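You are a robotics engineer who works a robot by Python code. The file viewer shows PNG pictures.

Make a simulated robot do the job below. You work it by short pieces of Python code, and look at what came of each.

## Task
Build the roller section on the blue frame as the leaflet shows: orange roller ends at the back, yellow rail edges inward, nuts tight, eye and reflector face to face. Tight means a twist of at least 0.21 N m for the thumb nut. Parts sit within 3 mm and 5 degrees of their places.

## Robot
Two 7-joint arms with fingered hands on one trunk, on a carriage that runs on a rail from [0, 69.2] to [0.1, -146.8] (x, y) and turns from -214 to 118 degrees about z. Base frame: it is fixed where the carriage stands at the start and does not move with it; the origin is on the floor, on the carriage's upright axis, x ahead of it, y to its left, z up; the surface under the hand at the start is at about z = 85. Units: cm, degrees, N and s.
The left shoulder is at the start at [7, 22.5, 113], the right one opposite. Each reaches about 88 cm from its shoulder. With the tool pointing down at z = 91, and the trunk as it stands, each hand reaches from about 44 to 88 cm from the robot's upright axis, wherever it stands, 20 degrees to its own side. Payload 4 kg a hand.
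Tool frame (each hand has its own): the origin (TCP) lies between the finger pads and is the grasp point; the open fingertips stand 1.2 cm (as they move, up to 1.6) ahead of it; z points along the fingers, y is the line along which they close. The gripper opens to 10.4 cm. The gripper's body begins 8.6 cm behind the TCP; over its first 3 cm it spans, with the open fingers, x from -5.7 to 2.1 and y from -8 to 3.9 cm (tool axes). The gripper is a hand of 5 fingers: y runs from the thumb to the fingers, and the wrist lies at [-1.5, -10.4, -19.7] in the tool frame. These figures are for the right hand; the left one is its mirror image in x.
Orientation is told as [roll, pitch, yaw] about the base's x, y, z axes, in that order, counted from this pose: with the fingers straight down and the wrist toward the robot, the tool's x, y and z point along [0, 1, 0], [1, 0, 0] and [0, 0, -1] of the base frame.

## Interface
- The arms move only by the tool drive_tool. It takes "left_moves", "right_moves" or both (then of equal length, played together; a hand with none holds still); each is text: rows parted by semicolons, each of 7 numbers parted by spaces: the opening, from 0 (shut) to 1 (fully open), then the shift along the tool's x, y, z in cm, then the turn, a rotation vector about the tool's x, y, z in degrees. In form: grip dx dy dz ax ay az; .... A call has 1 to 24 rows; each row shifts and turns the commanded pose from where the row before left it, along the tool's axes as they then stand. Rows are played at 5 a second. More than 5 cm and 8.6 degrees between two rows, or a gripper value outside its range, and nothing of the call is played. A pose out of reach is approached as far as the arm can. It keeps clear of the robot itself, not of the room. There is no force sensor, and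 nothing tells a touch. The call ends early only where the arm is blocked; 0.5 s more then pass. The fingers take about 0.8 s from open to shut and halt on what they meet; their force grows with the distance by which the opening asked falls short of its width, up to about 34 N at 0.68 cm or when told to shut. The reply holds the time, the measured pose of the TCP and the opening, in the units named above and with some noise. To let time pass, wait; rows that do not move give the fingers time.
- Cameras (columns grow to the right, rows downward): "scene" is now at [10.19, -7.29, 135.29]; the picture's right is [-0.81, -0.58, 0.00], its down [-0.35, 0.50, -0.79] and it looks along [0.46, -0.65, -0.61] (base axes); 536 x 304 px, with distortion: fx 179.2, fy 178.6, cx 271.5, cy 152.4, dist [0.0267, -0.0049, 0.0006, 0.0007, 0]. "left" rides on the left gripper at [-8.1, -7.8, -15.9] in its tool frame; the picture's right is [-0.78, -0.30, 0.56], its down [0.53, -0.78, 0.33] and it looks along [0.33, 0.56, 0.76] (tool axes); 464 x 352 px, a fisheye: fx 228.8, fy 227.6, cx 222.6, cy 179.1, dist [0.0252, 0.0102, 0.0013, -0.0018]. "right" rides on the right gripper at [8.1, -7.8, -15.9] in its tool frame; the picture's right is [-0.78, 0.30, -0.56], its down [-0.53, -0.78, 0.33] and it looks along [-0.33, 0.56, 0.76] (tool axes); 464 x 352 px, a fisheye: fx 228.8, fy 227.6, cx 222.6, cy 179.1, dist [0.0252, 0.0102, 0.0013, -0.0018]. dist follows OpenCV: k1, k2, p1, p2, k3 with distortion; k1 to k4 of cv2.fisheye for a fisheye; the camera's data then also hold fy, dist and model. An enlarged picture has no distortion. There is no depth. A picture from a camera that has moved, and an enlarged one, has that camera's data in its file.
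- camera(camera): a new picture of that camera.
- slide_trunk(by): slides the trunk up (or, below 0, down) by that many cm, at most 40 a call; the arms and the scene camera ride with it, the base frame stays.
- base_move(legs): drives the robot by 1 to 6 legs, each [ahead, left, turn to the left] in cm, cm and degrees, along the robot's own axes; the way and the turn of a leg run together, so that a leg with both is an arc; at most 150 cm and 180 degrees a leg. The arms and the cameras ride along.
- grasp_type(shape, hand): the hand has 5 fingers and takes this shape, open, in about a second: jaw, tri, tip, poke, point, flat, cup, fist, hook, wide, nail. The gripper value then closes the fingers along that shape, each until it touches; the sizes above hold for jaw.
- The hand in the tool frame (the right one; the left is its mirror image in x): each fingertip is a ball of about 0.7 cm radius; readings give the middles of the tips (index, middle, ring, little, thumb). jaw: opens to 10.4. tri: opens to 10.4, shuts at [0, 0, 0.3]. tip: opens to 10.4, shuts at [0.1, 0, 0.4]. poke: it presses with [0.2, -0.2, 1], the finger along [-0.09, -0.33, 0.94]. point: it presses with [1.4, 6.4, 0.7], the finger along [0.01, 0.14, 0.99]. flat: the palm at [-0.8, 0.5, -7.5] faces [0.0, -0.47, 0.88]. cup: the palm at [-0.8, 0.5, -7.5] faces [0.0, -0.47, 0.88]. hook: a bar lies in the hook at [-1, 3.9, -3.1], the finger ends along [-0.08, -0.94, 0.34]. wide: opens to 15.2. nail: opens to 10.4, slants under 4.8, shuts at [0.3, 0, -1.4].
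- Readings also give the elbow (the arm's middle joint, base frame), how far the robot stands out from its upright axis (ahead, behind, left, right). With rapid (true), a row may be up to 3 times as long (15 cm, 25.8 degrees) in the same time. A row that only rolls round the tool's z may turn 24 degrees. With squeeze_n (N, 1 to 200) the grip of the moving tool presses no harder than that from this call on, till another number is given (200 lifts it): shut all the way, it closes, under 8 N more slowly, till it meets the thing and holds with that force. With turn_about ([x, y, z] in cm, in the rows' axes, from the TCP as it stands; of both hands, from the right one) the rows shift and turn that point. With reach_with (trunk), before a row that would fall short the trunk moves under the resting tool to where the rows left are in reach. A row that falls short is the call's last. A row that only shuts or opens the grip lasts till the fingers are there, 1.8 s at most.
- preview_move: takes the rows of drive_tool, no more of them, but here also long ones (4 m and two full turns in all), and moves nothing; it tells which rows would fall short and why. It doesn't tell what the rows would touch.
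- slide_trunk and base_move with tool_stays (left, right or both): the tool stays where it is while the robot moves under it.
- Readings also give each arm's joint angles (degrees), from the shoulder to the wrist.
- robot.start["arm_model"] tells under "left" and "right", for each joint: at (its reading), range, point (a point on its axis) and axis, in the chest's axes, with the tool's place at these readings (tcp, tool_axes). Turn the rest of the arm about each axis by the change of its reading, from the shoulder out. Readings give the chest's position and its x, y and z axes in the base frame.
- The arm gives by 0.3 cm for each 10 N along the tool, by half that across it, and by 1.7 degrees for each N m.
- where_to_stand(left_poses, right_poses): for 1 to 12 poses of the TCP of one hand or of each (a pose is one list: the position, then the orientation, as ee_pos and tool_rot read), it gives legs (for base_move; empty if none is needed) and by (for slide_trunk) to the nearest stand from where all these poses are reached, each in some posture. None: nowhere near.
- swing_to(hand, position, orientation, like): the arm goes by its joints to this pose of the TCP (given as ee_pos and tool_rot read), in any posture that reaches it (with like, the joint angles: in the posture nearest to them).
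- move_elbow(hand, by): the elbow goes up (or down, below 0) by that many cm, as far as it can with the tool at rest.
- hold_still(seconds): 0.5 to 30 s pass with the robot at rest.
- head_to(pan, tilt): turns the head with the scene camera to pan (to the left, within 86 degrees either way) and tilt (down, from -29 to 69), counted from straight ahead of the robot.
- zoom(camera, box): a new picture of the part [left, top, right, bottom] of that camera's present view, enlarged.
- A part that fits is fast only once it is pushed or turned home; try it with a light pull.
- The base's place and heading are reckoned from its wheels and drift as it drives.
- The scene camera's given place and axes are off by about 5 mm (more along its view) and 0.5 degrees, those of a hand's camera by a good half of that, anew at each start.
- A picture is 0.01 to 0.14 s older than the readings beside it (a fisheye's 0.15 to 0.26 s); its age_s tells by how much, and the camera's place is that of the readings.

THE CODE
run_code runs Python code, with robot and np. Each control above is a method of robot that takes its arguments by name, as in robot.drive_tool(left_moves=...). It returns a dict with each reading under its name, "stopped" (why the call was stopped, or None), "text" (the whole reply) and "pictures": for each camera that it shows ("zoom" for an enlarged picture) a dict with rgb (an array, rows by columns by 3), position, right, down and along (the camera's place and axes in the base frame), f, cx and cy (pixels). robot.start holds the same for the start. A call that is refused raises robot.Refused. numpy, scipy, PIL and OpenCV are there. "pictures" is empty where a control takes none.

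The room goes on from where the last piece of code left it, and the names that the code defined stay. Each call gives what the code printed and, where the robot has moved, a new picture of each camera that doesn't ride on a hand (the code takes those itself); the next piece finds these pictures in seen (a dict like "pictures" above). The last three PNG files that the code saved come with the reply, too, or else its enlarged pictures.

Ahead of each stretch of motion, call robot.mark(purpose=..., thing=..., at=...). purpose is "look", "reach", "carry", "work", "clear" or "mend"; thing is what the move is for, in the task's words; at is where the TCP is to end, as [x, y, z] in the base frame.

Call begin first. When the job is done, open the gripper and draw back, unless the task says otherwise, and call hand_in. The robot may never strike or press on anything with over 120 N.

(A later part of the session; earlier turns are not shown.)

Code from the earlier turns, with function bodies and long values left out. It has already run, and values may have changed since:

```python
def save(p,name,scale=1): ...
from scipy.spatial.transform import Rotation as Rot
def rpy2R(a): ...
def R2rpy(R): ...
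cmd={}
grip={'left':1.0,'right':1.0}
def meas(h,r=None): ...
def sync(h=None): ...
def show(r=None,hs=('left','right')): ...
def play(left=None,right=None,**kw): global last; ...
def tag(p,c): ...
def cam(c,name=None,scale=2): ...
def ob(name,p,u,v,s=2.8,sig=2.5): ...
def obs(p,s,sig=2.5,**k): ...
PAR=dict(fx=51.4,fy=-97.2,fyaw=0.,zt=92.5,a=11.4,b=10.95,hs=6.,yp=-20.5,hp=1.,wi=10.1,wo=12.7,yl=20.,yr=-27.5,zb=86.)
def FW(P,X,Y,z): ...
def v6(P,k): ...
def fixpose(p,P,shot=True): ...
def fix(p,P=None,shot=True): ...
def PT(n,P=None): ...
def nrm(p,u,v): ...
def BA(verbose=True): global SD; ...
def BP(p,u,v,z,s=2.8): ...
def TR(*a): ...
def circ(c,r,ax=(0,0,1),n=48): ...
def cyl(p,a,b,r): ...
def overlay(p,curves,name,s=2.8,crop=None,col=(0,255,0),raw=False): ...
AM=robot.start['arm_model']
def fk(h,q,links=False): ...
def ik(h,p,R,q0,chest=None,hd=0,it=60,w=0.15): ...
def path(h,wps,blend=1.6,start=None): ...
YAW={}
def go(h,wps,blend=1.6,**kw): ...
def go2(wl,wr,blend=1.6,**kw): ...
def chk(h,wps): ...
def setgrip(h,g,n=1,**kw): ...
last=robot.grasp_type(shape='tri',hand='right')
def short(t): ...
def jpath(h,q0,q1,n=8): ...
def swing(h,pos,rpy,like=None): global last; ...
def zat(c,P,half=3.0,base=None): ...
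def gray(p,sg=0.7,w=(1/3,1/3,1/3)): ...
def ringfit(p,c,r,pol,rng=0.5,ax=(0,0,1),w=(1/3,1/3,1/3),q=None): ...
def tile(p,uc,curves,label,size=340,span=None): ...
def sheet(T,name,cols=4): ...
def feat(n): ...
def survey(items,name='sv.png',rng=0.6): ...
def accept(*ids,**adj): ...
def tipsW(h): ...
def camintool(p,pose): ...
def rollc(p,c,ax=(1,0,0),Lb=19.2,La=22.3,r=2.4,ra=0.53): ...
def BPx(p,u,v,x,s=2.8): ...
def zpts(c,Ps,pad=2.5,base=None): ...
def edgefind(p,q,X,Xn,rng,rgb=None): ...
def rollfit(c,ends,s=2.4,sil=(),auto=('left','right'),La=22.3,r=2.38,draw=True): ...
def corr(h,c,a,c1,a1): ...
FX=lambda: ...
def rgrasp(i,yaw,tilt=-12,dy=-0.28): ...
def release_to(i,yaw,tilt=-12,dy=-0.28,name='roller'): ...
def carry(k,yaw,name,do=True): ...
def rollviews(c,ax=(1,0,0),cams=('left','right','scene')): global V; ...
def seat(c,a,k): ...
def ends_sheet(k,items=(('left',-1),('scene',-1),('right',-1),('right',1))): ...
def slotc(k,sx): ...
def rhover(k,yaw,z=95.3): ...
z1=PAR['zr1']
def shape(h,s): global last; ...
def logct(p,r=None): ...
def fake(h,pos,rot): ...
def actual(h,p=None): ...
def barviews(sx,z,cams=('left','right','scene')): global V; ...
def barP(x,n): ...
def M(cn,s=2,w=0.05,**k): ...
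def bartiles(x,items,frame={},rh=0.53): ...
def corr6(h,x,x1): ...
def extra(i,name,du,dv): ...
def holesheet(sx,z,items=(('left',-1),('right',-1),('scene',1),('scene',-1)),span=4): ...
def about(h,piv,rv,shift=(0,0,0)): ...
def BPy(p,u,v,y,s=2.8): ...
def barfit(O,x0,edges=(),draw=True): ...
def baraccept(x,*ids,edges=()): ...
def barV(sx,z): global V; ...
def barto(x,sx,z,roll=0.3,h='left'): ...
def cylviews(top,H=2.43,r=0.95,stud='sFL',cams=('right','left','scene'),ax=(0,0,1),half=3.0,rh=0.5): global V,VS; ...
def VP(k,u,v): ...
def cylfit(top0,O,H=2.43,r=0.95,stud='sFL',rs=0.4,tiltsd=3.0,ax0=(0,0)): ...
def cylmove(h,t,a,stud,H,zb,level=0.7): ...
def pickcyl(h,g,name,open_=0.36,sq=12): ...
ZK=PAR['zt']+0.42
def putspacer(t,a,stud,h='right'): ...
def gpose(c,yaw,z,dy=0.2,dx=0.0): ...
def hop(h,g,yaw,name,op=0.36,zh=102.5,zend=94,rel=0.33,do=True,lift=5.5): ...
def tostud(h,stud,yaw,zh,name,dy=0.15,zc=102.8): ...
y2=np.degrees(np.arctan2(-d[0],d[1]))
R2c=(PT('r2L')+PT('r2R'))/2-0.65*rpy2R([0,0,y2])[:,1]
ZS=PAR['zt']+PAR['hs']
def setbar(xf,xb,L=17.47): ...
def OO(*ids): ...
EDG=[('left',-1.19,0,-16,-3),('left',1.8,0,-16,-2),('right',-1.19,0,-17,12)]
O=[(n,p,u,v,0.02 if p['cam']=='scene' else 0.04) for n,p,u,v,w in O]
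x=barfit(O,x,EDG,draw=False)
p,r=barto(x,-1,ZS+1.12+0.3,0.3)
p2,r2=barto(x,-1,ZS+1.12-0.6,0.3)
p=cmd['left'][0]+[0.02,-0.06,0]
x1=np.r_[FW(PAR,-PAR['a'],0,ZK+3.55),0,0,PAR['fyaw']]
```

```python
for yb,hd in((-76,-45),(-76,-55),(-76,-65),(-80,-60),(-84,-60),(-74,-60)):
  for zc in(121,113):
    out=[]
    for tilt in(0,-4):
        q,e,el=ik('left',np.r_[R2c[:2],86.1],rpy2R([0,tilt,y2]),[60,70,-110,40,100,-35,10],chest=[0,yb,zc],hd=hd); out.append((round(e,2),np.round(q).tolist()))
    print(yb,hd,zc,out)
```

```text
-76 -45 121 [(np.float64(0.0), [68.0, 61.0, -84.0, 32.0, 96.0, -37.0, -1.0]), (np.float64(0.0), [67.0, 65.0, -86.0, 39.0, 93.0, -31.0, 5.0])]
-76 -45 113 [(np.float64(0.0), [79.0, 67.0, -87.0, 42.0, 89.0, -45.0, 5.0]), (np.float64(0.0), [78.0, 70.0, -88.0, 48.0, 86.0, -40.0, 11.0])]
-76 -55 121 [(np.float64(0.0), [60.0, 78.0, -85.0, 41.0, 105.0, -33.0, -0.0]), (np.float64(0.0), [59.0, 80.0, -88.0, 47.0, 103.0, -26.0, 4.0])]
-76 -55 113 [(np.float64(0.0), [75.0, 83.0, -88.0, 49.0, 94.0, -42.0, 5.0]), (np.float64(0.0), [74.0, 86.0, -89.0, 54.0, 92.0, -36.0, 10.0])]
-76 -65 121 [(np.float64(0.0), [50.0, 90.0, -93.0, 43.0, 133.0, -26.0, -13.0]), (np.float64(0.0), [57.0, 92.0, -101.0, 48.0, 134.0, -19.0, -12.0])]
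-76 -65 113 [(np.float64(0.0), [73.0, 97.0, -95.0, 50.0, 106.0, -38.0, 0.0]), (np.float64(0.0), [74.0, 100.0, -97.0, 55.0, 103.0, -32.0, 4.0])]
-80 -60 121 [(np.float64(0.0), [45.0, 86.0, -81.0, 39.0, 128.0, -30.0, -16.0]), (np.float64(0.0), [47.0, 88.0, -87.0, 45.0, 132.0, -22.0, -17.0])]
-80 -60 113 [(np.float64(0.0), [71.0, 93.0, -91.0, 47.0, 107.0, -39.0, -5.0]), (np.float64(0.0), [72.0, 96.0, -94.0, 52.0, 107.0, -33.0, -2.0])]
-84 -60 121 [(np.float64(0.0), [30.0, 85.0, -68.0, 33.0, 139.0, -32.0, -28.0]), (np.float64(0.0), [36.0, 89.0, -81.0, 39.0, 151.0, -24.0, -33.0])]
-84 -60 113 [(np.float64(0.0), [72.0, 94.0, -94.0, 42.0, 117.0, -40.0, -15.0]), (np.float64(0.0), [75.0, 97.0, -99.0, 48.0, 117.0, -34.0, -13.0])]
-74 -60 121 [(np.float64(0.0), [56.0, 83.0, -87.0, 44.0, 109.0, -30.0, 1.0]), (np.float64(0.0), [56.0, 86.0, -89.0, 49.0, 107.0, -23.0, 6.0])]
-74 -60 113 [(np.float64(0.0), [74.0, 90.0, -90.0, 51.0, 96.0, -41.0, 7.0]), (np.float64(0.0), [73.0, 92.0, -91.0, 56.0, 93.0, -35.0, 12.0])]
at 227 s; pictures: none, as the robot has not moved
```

```python
import inspect
show()
print(cmd['left'][0], R2rpy(cmd['left'][1]), grip)
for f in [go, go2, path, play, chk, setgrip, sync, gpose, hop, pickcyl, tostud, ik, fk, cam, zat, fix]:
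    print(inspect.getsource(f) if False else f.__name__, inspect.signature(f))
p=cam('scene','s0',2)
```

```text
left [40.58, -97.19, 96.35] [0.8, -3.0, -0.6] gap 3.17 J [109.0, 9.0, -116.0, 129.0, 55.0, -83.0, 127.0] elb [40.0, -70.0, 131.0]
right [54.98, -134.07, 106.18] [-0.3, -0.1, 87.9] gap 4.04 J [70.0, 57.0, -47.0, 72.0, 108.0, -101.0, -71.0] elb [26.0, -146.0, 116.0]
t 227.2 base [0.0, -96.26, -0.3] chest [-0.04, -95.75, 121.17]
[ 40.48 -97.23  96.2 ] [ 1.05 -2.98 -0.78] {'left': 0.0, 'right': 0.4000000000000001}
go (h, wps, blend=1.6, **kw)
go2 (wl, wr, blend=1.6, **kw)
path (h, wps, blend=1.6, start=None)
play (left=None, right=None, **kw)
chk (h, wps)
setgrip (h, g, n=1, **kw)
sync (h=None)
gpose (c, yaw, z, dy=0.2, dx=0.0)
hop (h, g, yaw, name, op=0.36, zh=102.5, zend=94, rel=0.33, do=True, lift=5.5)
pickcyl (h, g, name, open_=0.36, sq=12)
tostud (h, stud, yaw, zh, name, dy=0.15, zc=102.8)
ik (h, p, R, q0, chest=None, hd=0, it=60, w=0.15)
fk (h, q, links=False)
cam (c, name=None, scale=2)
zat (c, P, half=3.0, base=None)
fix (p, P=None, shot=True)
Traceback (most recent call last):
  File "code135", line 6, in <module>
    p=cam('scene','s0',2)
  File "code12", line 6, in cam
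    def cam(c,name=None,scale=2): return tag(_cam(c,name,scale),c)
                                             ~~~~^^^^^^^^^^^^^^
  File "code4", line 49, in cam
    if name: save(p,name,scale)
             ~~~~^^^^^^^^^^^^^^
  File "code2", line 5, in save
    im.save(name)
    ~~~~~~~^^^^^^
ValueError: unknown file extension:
at 227 s; pictures: none, as the robot has not moved
```

```python
p=cam('scene','s0.png',2)
p=cam('right','r0.png',2)
p=cam('left','l0.png',2)
print(R2c,y2)
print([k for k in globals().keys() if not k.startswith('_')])
```

```text
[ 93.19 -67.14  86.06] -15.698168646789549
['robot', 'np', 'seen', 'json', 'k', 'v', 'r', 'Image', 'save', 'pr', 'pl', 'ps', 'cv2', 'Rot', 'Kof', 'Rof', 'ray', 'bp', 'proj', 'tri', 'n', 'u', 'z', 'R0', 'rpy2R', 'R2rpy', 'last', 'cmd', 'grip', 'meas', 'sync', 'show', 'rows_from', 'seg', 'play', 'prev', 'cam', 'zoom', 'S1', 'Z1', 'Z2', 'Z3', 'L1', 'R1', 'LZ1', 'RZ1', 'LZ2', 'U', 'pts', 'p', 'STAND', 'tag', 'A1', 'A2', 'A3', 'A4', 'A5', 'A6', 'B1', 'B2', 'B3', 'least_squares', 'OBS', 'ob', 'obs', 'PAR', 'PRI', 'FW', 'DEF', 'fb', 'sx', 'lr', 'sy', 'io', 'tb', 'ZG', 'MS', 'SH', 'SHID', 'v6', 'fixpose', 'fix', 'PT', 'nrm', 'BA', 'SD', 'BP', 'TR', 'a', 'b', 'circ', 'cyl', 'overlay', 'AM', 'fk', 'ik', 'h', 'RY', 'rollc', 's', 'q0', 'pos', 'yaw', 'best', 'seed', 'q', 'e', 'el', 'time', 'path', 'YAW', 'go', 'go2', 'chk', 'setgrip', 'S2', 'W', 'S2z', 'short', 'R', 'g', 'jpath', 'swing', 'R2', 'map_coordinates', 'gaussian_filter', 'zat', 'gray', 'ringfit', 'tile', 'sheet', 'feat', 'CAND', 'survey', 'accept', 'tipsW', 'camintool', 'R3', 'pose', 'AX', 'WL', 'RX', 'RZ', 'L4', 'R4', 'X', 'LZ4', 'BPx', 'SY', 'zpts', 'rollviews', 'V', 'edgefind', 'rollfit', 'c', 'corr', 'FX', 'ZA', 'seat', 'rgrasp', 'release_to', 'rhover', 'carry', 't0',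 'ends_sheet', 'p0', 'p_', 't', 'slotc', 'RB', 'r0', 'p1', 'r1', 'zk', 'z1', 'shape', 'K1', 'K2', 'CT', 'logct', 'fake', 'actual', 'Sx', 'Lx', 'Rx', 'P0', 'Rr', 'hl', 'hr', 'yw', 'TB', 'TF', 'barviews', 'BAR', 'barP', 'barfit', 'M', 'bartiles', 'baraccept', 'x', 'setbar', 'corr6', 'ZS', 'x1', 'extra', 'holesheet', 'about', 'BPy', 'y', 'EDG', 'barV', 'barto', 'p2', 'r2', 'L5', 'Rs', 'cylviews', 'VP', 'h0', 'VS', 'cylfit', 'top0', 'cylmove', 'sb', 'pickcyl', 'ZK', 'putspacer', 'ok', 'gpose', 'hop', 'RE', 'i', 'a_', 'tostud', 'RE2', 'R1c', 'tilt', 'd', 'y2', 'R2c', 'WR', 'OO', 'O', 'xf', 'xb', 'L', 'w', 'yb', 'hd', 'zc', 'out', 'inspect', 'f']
at 227 s; pictures: s0.png, r0.png, l0.png
```

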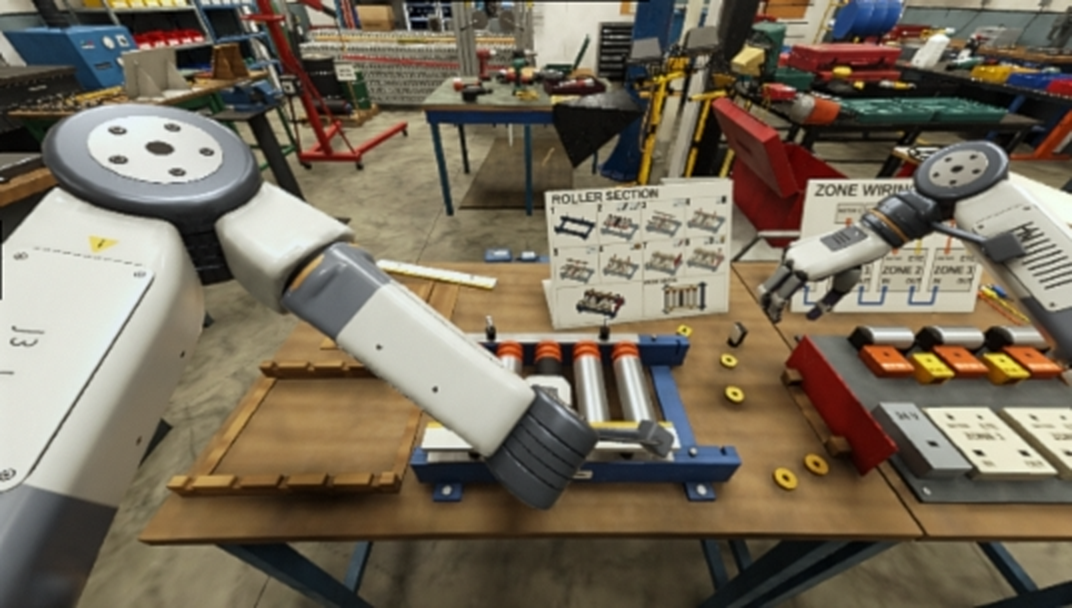

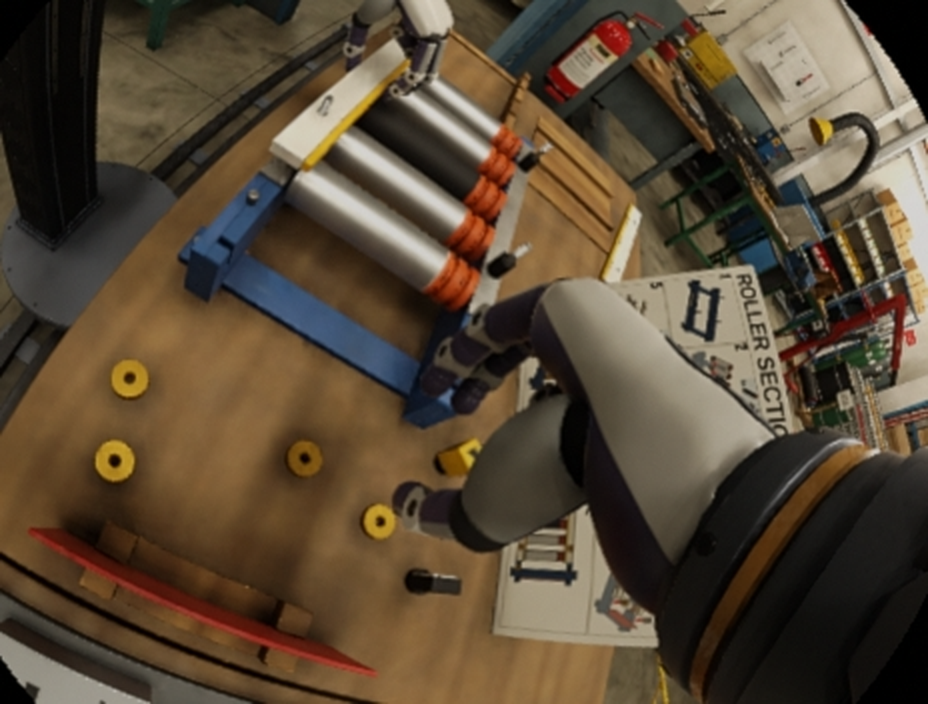

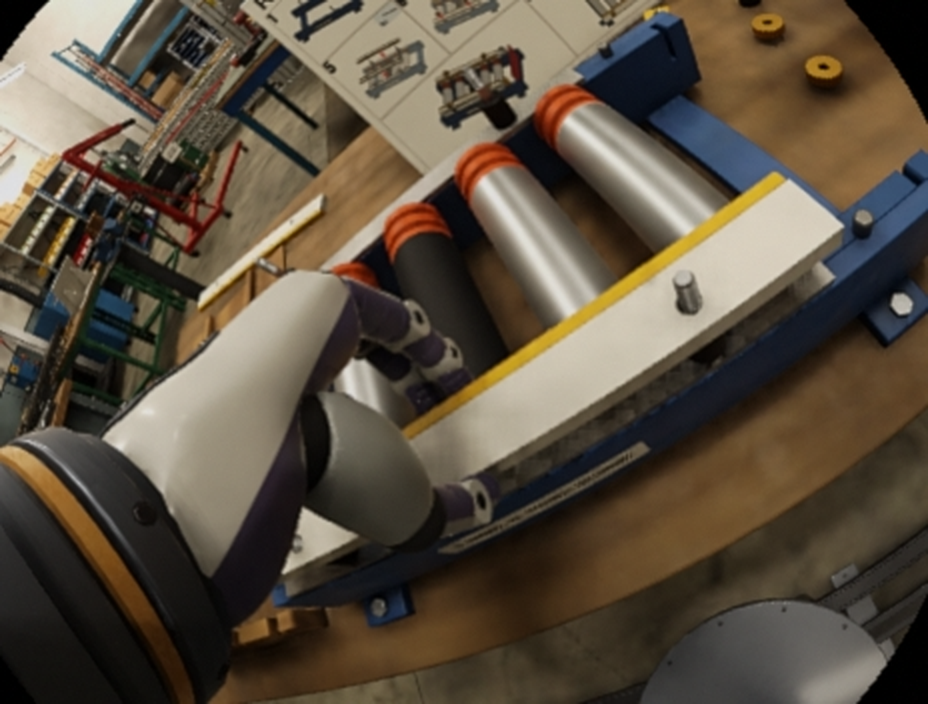

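```python
W=[((40.6,-97.2,102.5),(0,0,0),0.52),((52,-86,104.5),(0,0,-5),0.52),((74,-69,100),(0,0,y2),0.52)]
r=chk('left',W); print(r if isinstance(r,str) else r)
print(last['left'] if 'left' in last else last.keys())
print(AM['left'] if 'left' in AM else AM.keys())
```

```text
every row is in reach
left fingertips at the last pose, as now bent (base frame): [[75.9, -70.5, 99.5], [76.4, -68.8, 99.5], [74.3, -66.4, 106.5], [74.5, -65.3, 107.0], [71.6, -68.5, 99.6]]
dict_keys(['stopped', 'text', 'time', 'left_ee_pos', 'left_tool_rot', 'left_finger_gap', 'left_shape', 'left_fingertips', 'left_joint angles', 'left_elbow', 'right_ee_pos', 'right_tool_rot', 'right_finger_gap', 'right_shape', 'right_fingertips', 'right_joint angles', 'right_elbow', "left joints allow a turn about the tool's z of", 'trunk travel left (down, up)', 'robot x, y, heading', 'stands out', 'chest position', 'chest axes', 'head pan, tilt', 'pictures'])
{'at': [81.86, -6.68, -32.9, 71.7, 19.85, -112.57, 36.47], 'range': [[-66.0, 170.0], [-23.0, 147.0], [-147.0, 147.0], [2.0, 144.0], [-164.0, 164.0], [-115.0, 115.0], [-172.0, 172.0]], 'point': [[7.0, 15.5, 0.0], [7.0, 22.5, 0.0], [17.03, 21.31, -1.43], [40.54, 17.47, -3.1], [46.08, 11.97, 3.82], [53.96, 0.03, 20.22], [57.27, 0.03, 15.83]], 'axis': [[0.0, -1.0, 0.0], [0.1415, 0.0, 0.9899], [-0.9832, 0.1163, 0.1405], [-0.1735, -0.8339, -0.5239], [-0.3622, 0.5487, -0.7535], [-0.4741, -0.8044, -0.358], [-0.602, -0.0005, 0.7985]], 'slides': [False, False, False, False, False, False, False], 'tcp': [64.41, -1.47, 0.5], 'tool_axes': [[-0.0006, 1.0, 0.0001], [1.0, 0.0006, 0.0003], [0.0003, 0.0001, -1.0]]}
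at 227 s; pictures: scene
```

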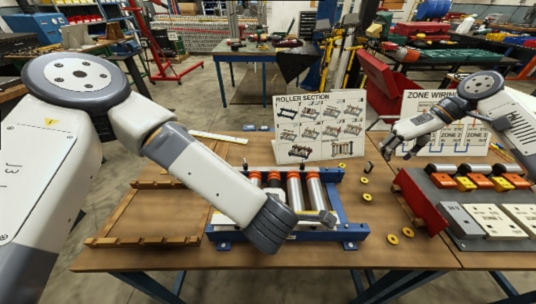

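```python
robot.mark(purpose='clear',thing='front guide rail',at=[40.6,-97.2,102.5])
setgrip('left',0.52)
robot.mark(purpose='reach',thing='back guide rail',at=[74,-69,100])
r=go('left',W)
show()
print(last['stands out'], last['trunk travel left (down, up)'])
p=cam('scene','s0.png',2); p=cam('right','r0.png',2); p=cam('left','l0.png',2)
```

```text
left [74.01, -69.09, 99.93] [-0.2, 0.1, -15.9] gap 5.4 J [100.0, 38.0, -112.0, 65.0, 98.0, -43.0, 11.0] elb [35.0, -54.0, 125.0]
right [54.95, -134.1, 106.14] [-0.2, -0.1, 87.9] gap 4.04 J [70.0, 57.0, -47.0, 72.0, 108.0, -100.0, -71.0] elb [26.0, -146.0, 116.0]
t 231.9 base [0.0, -96.26, -0.3] chest [0.03, -95.65, 121.26]
[80.7, 22.8, 187.0, 73.1] [-70.4, 23.6]
at 232 s; pictures: scene, s0.png, r0.png, l0.png
```

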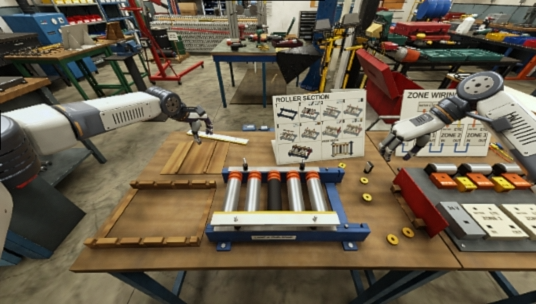

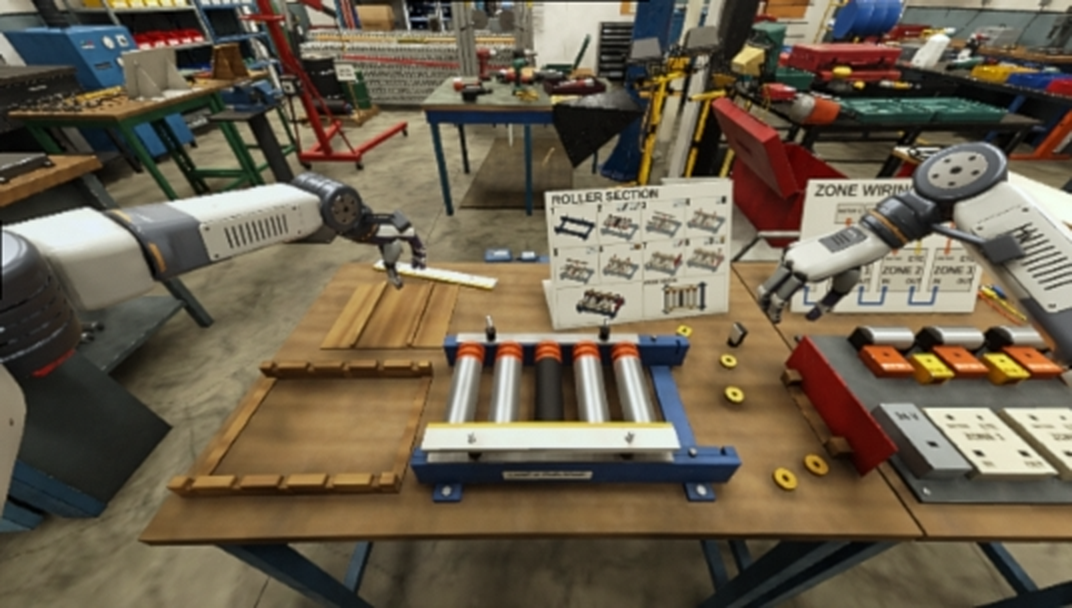

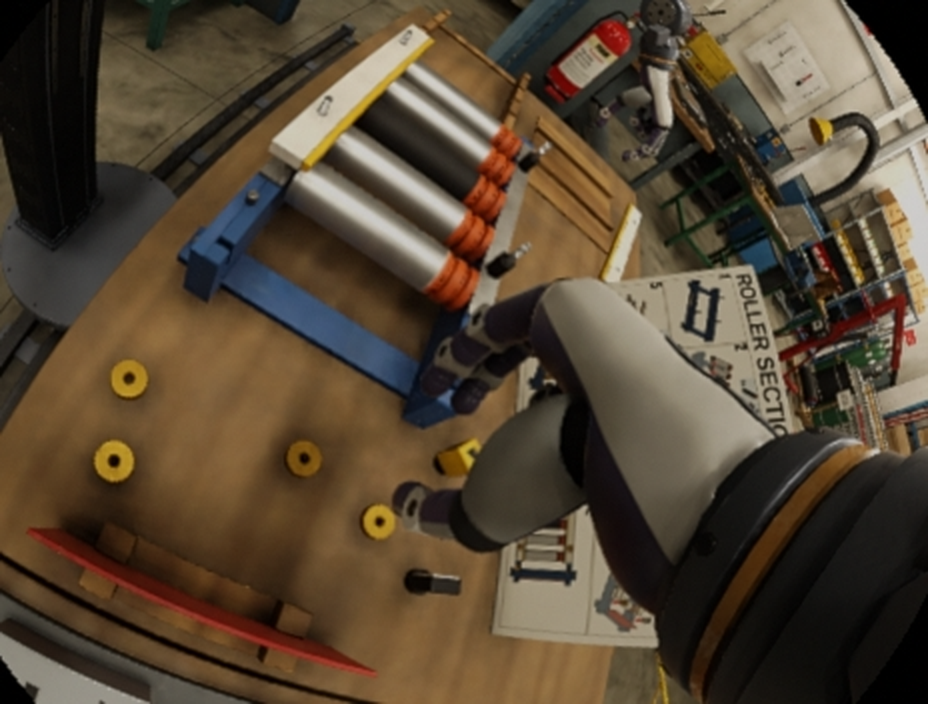

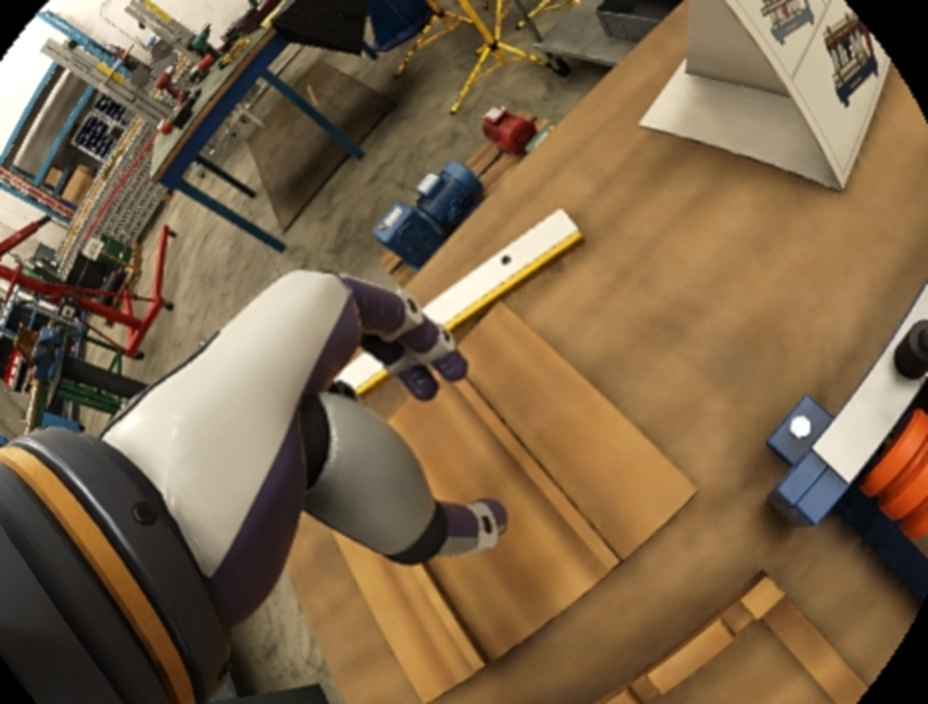

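```python
LPRE=cam('left'); SPRE=cam('scene'); RPRE=cam('right')
robot.mark(purpose='reach',thing='back guide rail',at=[74,-69,100])
r=robot.base_move(legs=[[0,20,0],[0,0,-50]],tool_stays='left')
print(r['stopped']); print(r['text'][:600])
last=r; show()
p=cam('scene','s0.png',2); p=cam('left','l0.png',2)
```

```text
None
time: 243.8
left_ee_pos: [74.03, -68.83, 99.95]
left_tool_rot: [0.1, -0.1, -15.9]
left_finger_gap: 5.4
left_shape: tri
left_fingertips: [[-0.92, 3.49, 0.39], [0.86, 3.49, 0.36], [2.49, -0.7, -5.53], [3.62, -0.76, -6.22], [0.01, -3.52, 0.3]]
left_joint angles: [130.5, 108.3, -121.3, 107.0, 59.0, -70.5, 37.5]
left_elbow: [43.04, -41.21, 114.32]
right_ee_pos: [5.95, -142.39, 106.09]
right_tool_rot: [-0.1, 0.0, 37.8]
right_finger_gap: 4.04
right_shape: tri
right_fingertips: [[0.8, 2.67, 0.42], [-0.91, 2.65, 0.35], [-2.49, -0.73, -5.5], [-3.64, -0.86, -6.19], [-0.06, -2.76, 0.31]]
right_joint angle
left [74.03, -68.83, 99.95] [0.1, -0.1, -15.9] gap 5.4 J [130.0, 108.0, -121.0, 107.0, 59.0, -70.0, 38.0] elb [43.0, -41.0, 114.0]
right [5.95, -142.39, 106.09] [-0.1, 0.0, 37.8] gap 4.04 J [70.0, 57.0, -47.0, 72.0, 108.0, -101.0, -71.0] elb [-22.0, -128.0, 115.0]
t 243.8 base [0.18, -75.69, -50.4] chest [0.16, -75.66, 120.82]
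at 244 s; pictures: scene, s0.png, l0.png
```

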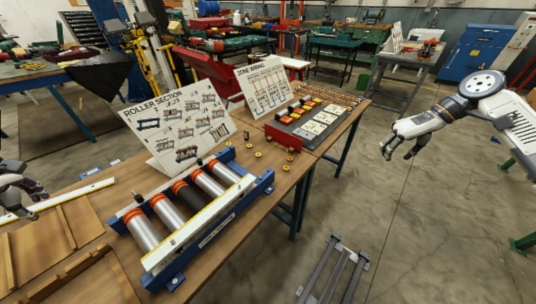

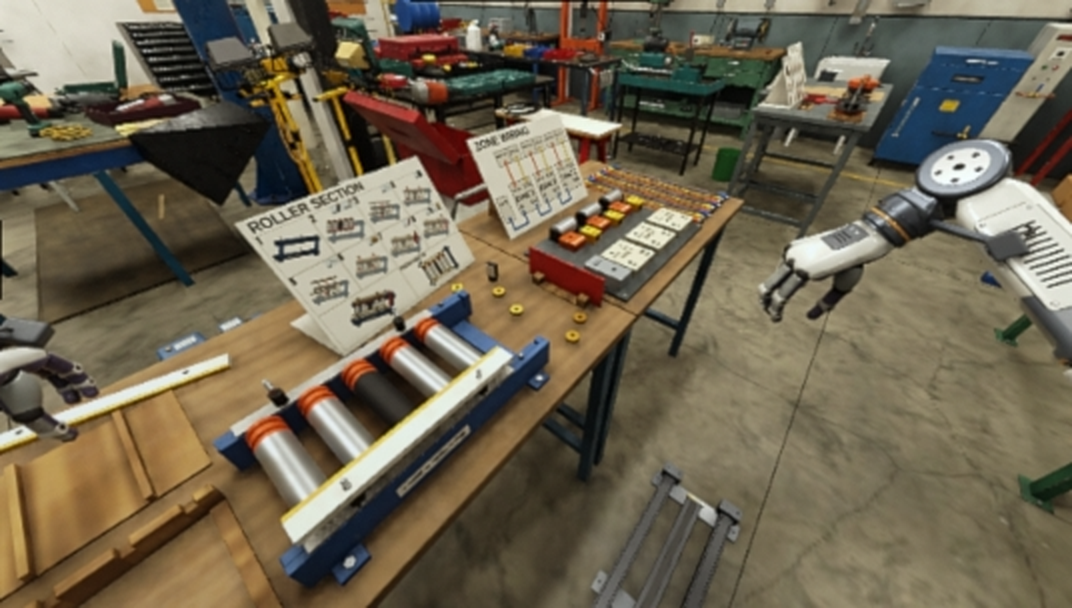

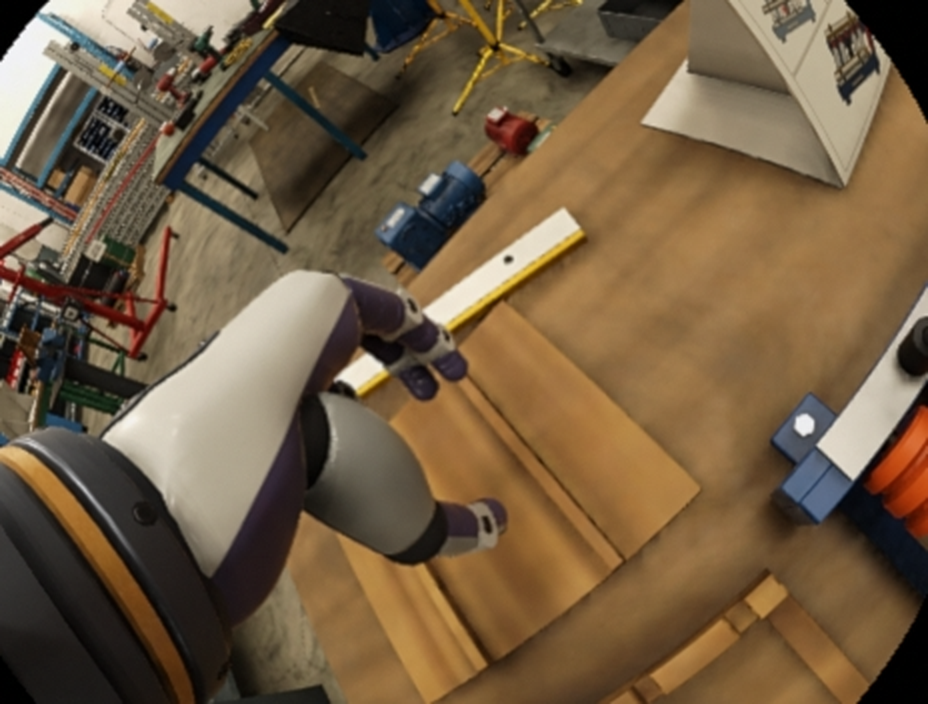

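```python
def avgsync(h,n=6):
    P=[];Q=[]
    for i in range(n):
        r=robot.camera(camera='scene')
        P.append(r[h+'_ee_pos']);Q.append(r[h+'_tool_rot'])
    P=np.array(P,float);Q=np.array(Q,float)
    print(h,P.mean(0).round(2),P.std(0).round(2),Q.mean(0).round(2),Q.std(0).round(2))
    cmd[h]=(P.mean(0),rpy2R(Q.mean(0)))
    return P.mean(0),Q.mean(0)
print(cmd['left'],YAW)
avgsync('left'); avgsync('right')
LP=cam('left')
z1=zpts('left',[(96.8,-57,86),(91,-77.8,86),(89,-85,86),(86,-67,85)],2)
save(z1,'z1.png',2)
for nm,(u,v) in dict(holeR=(508,259),trayBR=(501,302),trayFR=(699,489)).items():
    print(nm,BP(LP,u,v,86.06 if nm=='holeR' else 85.3,2).round(2))
W=[((84,-68,97.5),(0,0,y2),0.52),((93.19,-67.14,91.5),(0,0,y2),0.52),((93.19,-67.14,86.1),(0,0,y2),0.52)]
print(chk('left',W))
```

```text
(array([ 74., -69., 100.]), array([[ 0.27,  0.96,  0.  ],
       [ 0.96, -0.27,  0.  ],
       [ 0.  ,  0.  , -1.  ]])) {'right': np.float64(88.0), 'left': np.float64(-15.698168646789549)}
Traceback (most recent call last):
  File "code140", line 11, in <module>
    avgsync('left'); avgsync('right')
    ~~~~~~~^^^^^^^^
  File "code140", line 5, in avgsync
    P.append(r[h+'_ee_pos']);Q.append(r[h+'_tool_rot'])
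             ~^^^^^^^^^^^^^
KeyError: 'left_ee_pos'
at 244 s; pictures: none, as the robot has not moved
```

```python
r=robot.camera(camera='left'); print(r.keys()); print(r['text']); print({k:v for k,v in r['pictures']['left'].items() if k!='rgb'})
import dis
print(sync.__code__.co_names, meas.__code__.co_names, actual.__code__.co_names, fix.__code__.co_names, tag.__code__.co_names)
```

```text
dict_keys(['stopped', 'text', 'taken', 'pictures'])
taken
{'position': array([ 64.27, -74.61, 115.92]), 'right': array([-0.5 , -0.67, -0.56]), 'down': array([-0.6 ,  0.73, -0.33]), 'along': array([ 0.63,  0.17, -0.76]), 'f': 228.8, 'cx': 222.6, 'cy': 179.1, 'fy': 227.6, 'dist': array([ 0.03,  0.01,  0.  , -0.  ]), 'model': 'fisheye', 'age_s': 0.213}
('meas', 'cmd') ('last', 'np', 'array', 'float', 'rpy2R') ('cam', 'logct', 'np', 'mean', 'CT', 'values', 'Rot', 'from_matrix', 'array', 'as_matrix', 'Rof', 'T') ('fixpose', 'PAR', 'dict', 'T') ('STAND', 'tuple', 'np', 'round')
at 244 s; pictures: none, as the robot has not moved
```

```python
def avgsync(h,n=6):
    A=[actual(h) for i in range(n)]
    P=np.array([a[0] for a in A]); Rm=Rot.from_matrix(np.array([a[1] for a in A])).mean().as_matrix()
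    print(h,P.mean(0).round(2),P.std(0).round(2),np.round(R2rpy(Rm),2), 'reading',last[h+'_ee_pos'],last[h+'_tool_rot'])
    cmd[h]=(P.mean(0),Rm); YAW[h]=R2rpy(Rm)[2]
avgsync('left'); avgsync('right')
LP=cam('left')
z1=zpts('left',[(96.8,-57,86),(91,-77.8,86),(89,-85,86),(86,-67,85)],2)
save(z1,'z1.png',2)
for nm,(u,v) in dict(holeR=(508,259),trayBR=(501,302),trayFR=(699,489)).items():
    print(nm,BP(LP,u,v,86.06 if nm=='holeR' else 85.3,2).round(2))
W=[((84,-68,97.5),(0,0,y2),0.52),((93.19,-67.14,91.5),(0,0,y2),0.52),((93.19,-67.14,86.1),(0,0,y2),0.52)]
print(chk('left',W))
```

```text
left [ 74.05 -68.82  99.98] [0. 0. 0.] [ -0.    -0.11 -15.88] reading [74.03, -68.83, 99.95] [0.1, -0.1, -15.9]
right [   5.89 -142.43  106.09] [0. 0. 0.] [-0.14 -0.12 37.74] reading [5.95, -142.39, 106.09] [-0.1, 0.0, 37.8]
holeR [ 91.29 -77.74  86.06]
trayBR [ 89.21 -74.52  85.3 ]
trayFR [ 67.31 -74.69  85.3 ]
every row is in reach
left fingertips at the last pose, as now bent (base frame): [[96.1, -69.0, 85.7], [96.6, -67.4, 85.7], [93.1, -64.6, 91.6], [93.3, -63.5, 92.3], [89.7, -66.3, 85.8]]
at 244 s; pictures: scene, z1.png
```

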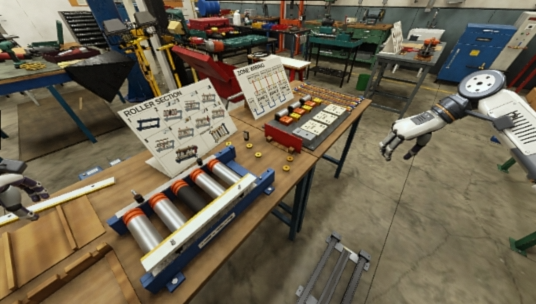

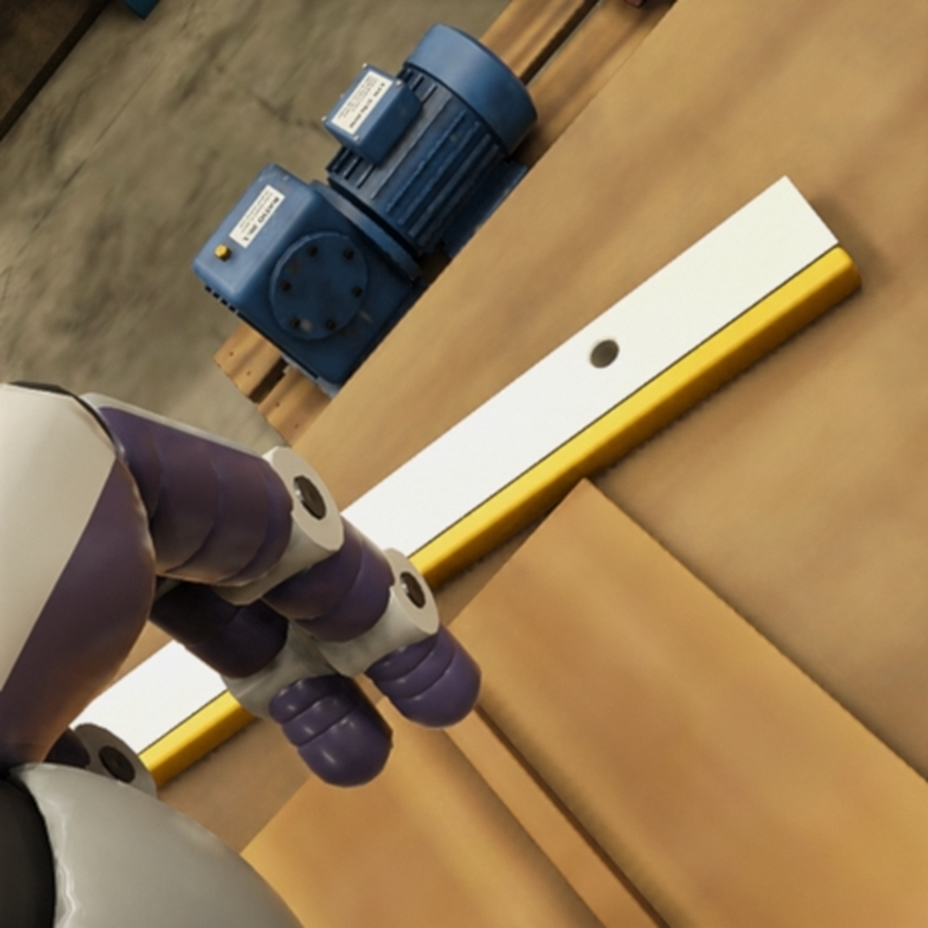

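```python
robot.mark(purpose='reach',thing='back guide rail',at=[93.4,-67.1,86.1])
W=[((85,-68,96.5),(0,0,y2),0.5),((93.4,-67.14,92.0),(0,0,y2),0.48),((93.4,-67.14,90.0),(0,0,y2),0.48)]
r=go('left',W); show(['left'])
LQ=cam('left','l0.png',2)
z2=zpts('left',[(96.8,-57,86),(91,-77.8,86),(89,-85,86),(88,-67,85)],1)
save(z2,'z2.png',2)
SZ=zpts('scene',[(96.8,-57,86),(91,-77.8,86),(89,-85,86),(88,-67,85)],1); save(SZ,'z3.png',2)
```

```text
Traceback (most recent call last):
  File "code143", line 3, in <module>
    r=go('left',W); show(['left'])
                    ~~~~^^^^^^^^^^
  File "code4", line 16, in show
    if r.get('stopped'): print('STOPPED:',r['stopped'])
       ^^^^^
AttributeError: 'list' object has no attribute 'get'
at 246 s; pictures: scene
```

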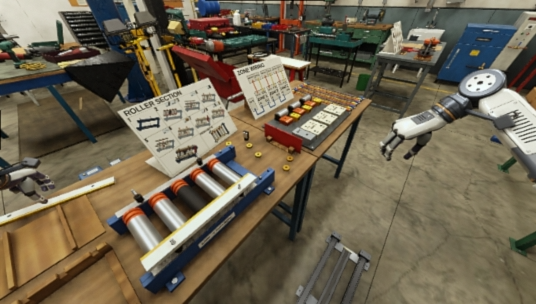

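```python
show()
LQ=cam('left','l0.png',2)
z2=zpts('left',[(96.8,-57,86),(91,-77.8,86),(89,-85,86),(88,-67,85)],1)
save(z2,'z2.png',2)
SZ=zpts('scene',[(96.8,-57,86),(91,-77.8,86),(89,-85,86),(88,-67,85)],1); save(SZ,'z3.png',2)
```

```text
left [93.42, -67.39, 89.97] [0.0, -0.1, -15.9] gap 5.04 J [90.0, 72.0, -119.0, 43.0, 111.0, -34.0, 2.0] elb [54.0, -56.0, 120.0]
right [5.9, -142.36, 106.12] [-0.1, 0.0, 37.8] gap 4.04 J [70.0, 57.0, -48.0, 71.0, 108.0, -101.0, -71.0] elb [-22.0, -128.0, 115.0]
t 245.6 base [0.18, -75.69, -50.4] chest [0.04, -75.54, 120.71]
at 246 s; pictures: l0.png, z2.png, z3.png
```

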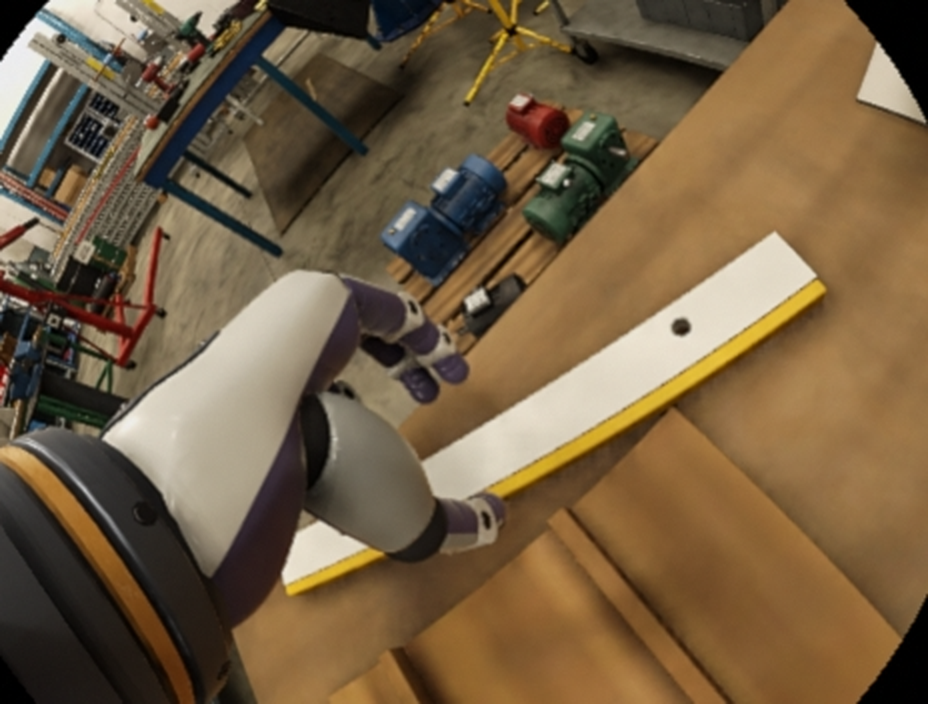

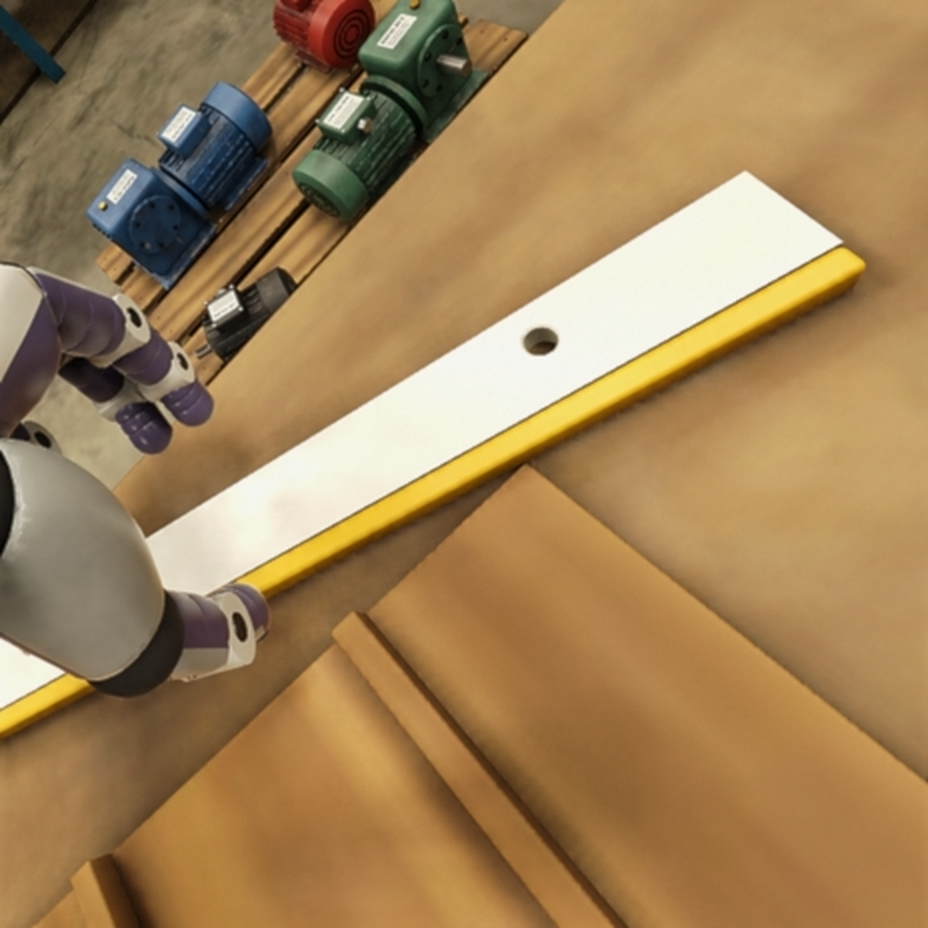

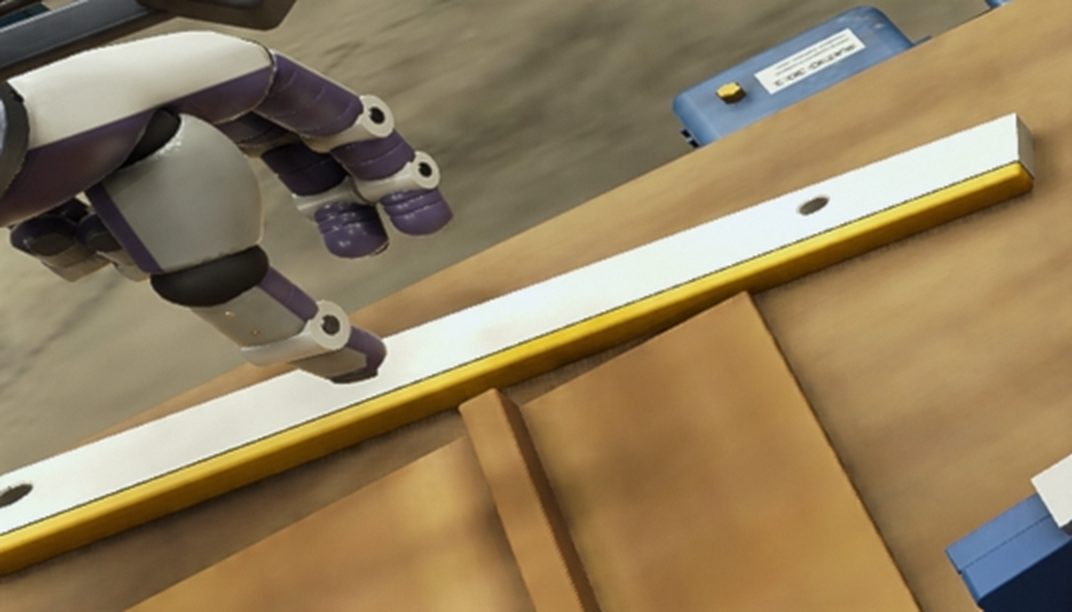

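```python
print('holeR', TR((z2,541,341,2),(z1,604,353,2)), TR((z2,541,341,2),(SZ,814,205,2)))
print('batten cornerR', TR((z2,357,613,2),(SZ,496,389,2)),'L',TR((z2,332,635,2),(SZ,460,407,2)))
print('tray corner', TR((z2,526,464,2),(SZ,747,291,2)), TR((z2,526,464,2),(z1,585,478,2)))
print('rail corner', TR((z2,745,171,2),(SZ,1016,113,2)), TR((z2,745,171,2),(z1,786,176,2)))
for nm,(u,v) in dict(hole=(541,341),cB=(745,171),cF=(843,243),eB=(150,537),eF=(236,582),eF2=(2,707),yel=(864,263)).items():
    print(nm,BP(z2,u,v,86.06,2).round(2))
print('left end F',BP(LQ,284,585,86.06,2).round(2))
print('scene',BP(SZ,814,205,86.06,2).round(2),BP(SZ,12,494,86.06,2).round(2))
print(actual('left'), cmd['left'][0]); print(tipsW('left'))
```

```text
holeR (array([ 91.08, -77.71,  86.06]), [0.02, 0.02]) (array([ 91.09, -77.67,  85.95]), [0.1, 0.1])
batten cornerR (array([ 88.99, -68.24,  86.43]), [0.11, 0.11]) L (array([ 89.03, -67.26,  86.41]), [0.09, 0.09])
tray corner (array([ 89.09, -74.72,  85.24]), [0.09, 0.09]) (array([ 89.08, -74.78,  85.35]), [0.02, 0.02])
rail corner (array([ 90.5 , -84.32,  85.97]), [0.1, 0.1]) (array([ 90.54, -84.39,  85.99]), [0.02, 0.02])
hole [ 91.09 -77.73  86.06]
cB [ 90.53 -84.37  86.06]
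cF [ 87.63 -83.56  86.06]
eB [ 96.13 -63.95  86.06]
eF [ 92.46 -65.73  86.06]
eF2 [ 95.65 -54.7   86.06]
yel [ 87.   -83.31  86.06]
left end F [ 96.97 -50.08  86.06]
scene [ 90.84 -77.61  86.06] [ 96.66 -56.79  86.06]
(array([ 93.46, -67.32,  89.91]), array([[ 0.27,  0.96,  0.  ],
       [ 0.96, -0.27, -0.  ],
       [-0.  ,  0.  , -1.  ]])) [ 93.4  -67.14  90.  ]
[[ 96.34 -69.12  89.56]
 [ 96.78 -67.45  89.56]
 [ 93.42 -64.8   95.5 ]
 [ 93.67 -63.7   96.19]
 [ 90.3  -66.43  89.64]]
at 246 s; pictures: none, as the robot has not moved
```

```python
y2=-15.4
G2=np.array([93.43,-66.62,86.18])
r=go('left',[((G2[0],G2[1],88.3),(0,0,y2+0.1),0.455),(G2,(0,0,y2+0.1),0.455,1.0)]); show()
setgrip('left',0.0,squeeze_n=15); show()
z2=zpts('left',[(96.8,-57,86),(91,-77.8,86),(89,-85,86),(88,-67,85)],1)
save(z2,'z2.png',2)
SZ=zpts('scene',[(96.8,-57,86),(91,-77.8,86),(89,-85,86),(88,-67,85)],1); save(SZ,'z3.png',2)
```

```text
left [93.28, -66.71, 86.26] [-0.2, -0.1, -15.5] gap 4.71 J [80.0, 70.0, -115.0, 38.0, 118.0, -30.0, -2.0] elb [55.0, -57.0, 117.0]
right [5.94, -142.39, 106.1] [-0.1, 0.0, 37.8] gap 4.04 J [70.0, 57.0, -48.0, 71.0, 108.0, -101.0, -71.0] elb [-22.0, -128.0, 115.0]
t 247.1 base [0.18, -75.69, -50.4] chest [0.08, -75.57, 120.7]
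left [93.28, -66.72, 86.23] [-0.2, -0.1, -15.5] gap 3.4 J [80.0, 70.0, -115.0, 38.0, 118.0, -30.0, -2.0] elb [55.0, -57.0, 117.0]
right [5.95, -142.38, 106.1] [-0.1, 0.0, 37.8] gap 4.04 J [70.0, 57.0, -48.0, 71.0, 108.0, -101.0, -71.0] elb [-22.0, -128.0, 115.0]
t 248.3 base [0.18, -75.69, -50.4] chest [0.09, -75.57, 120.7]
at 248 s; pictures: scene, z2.png, z3.png
```

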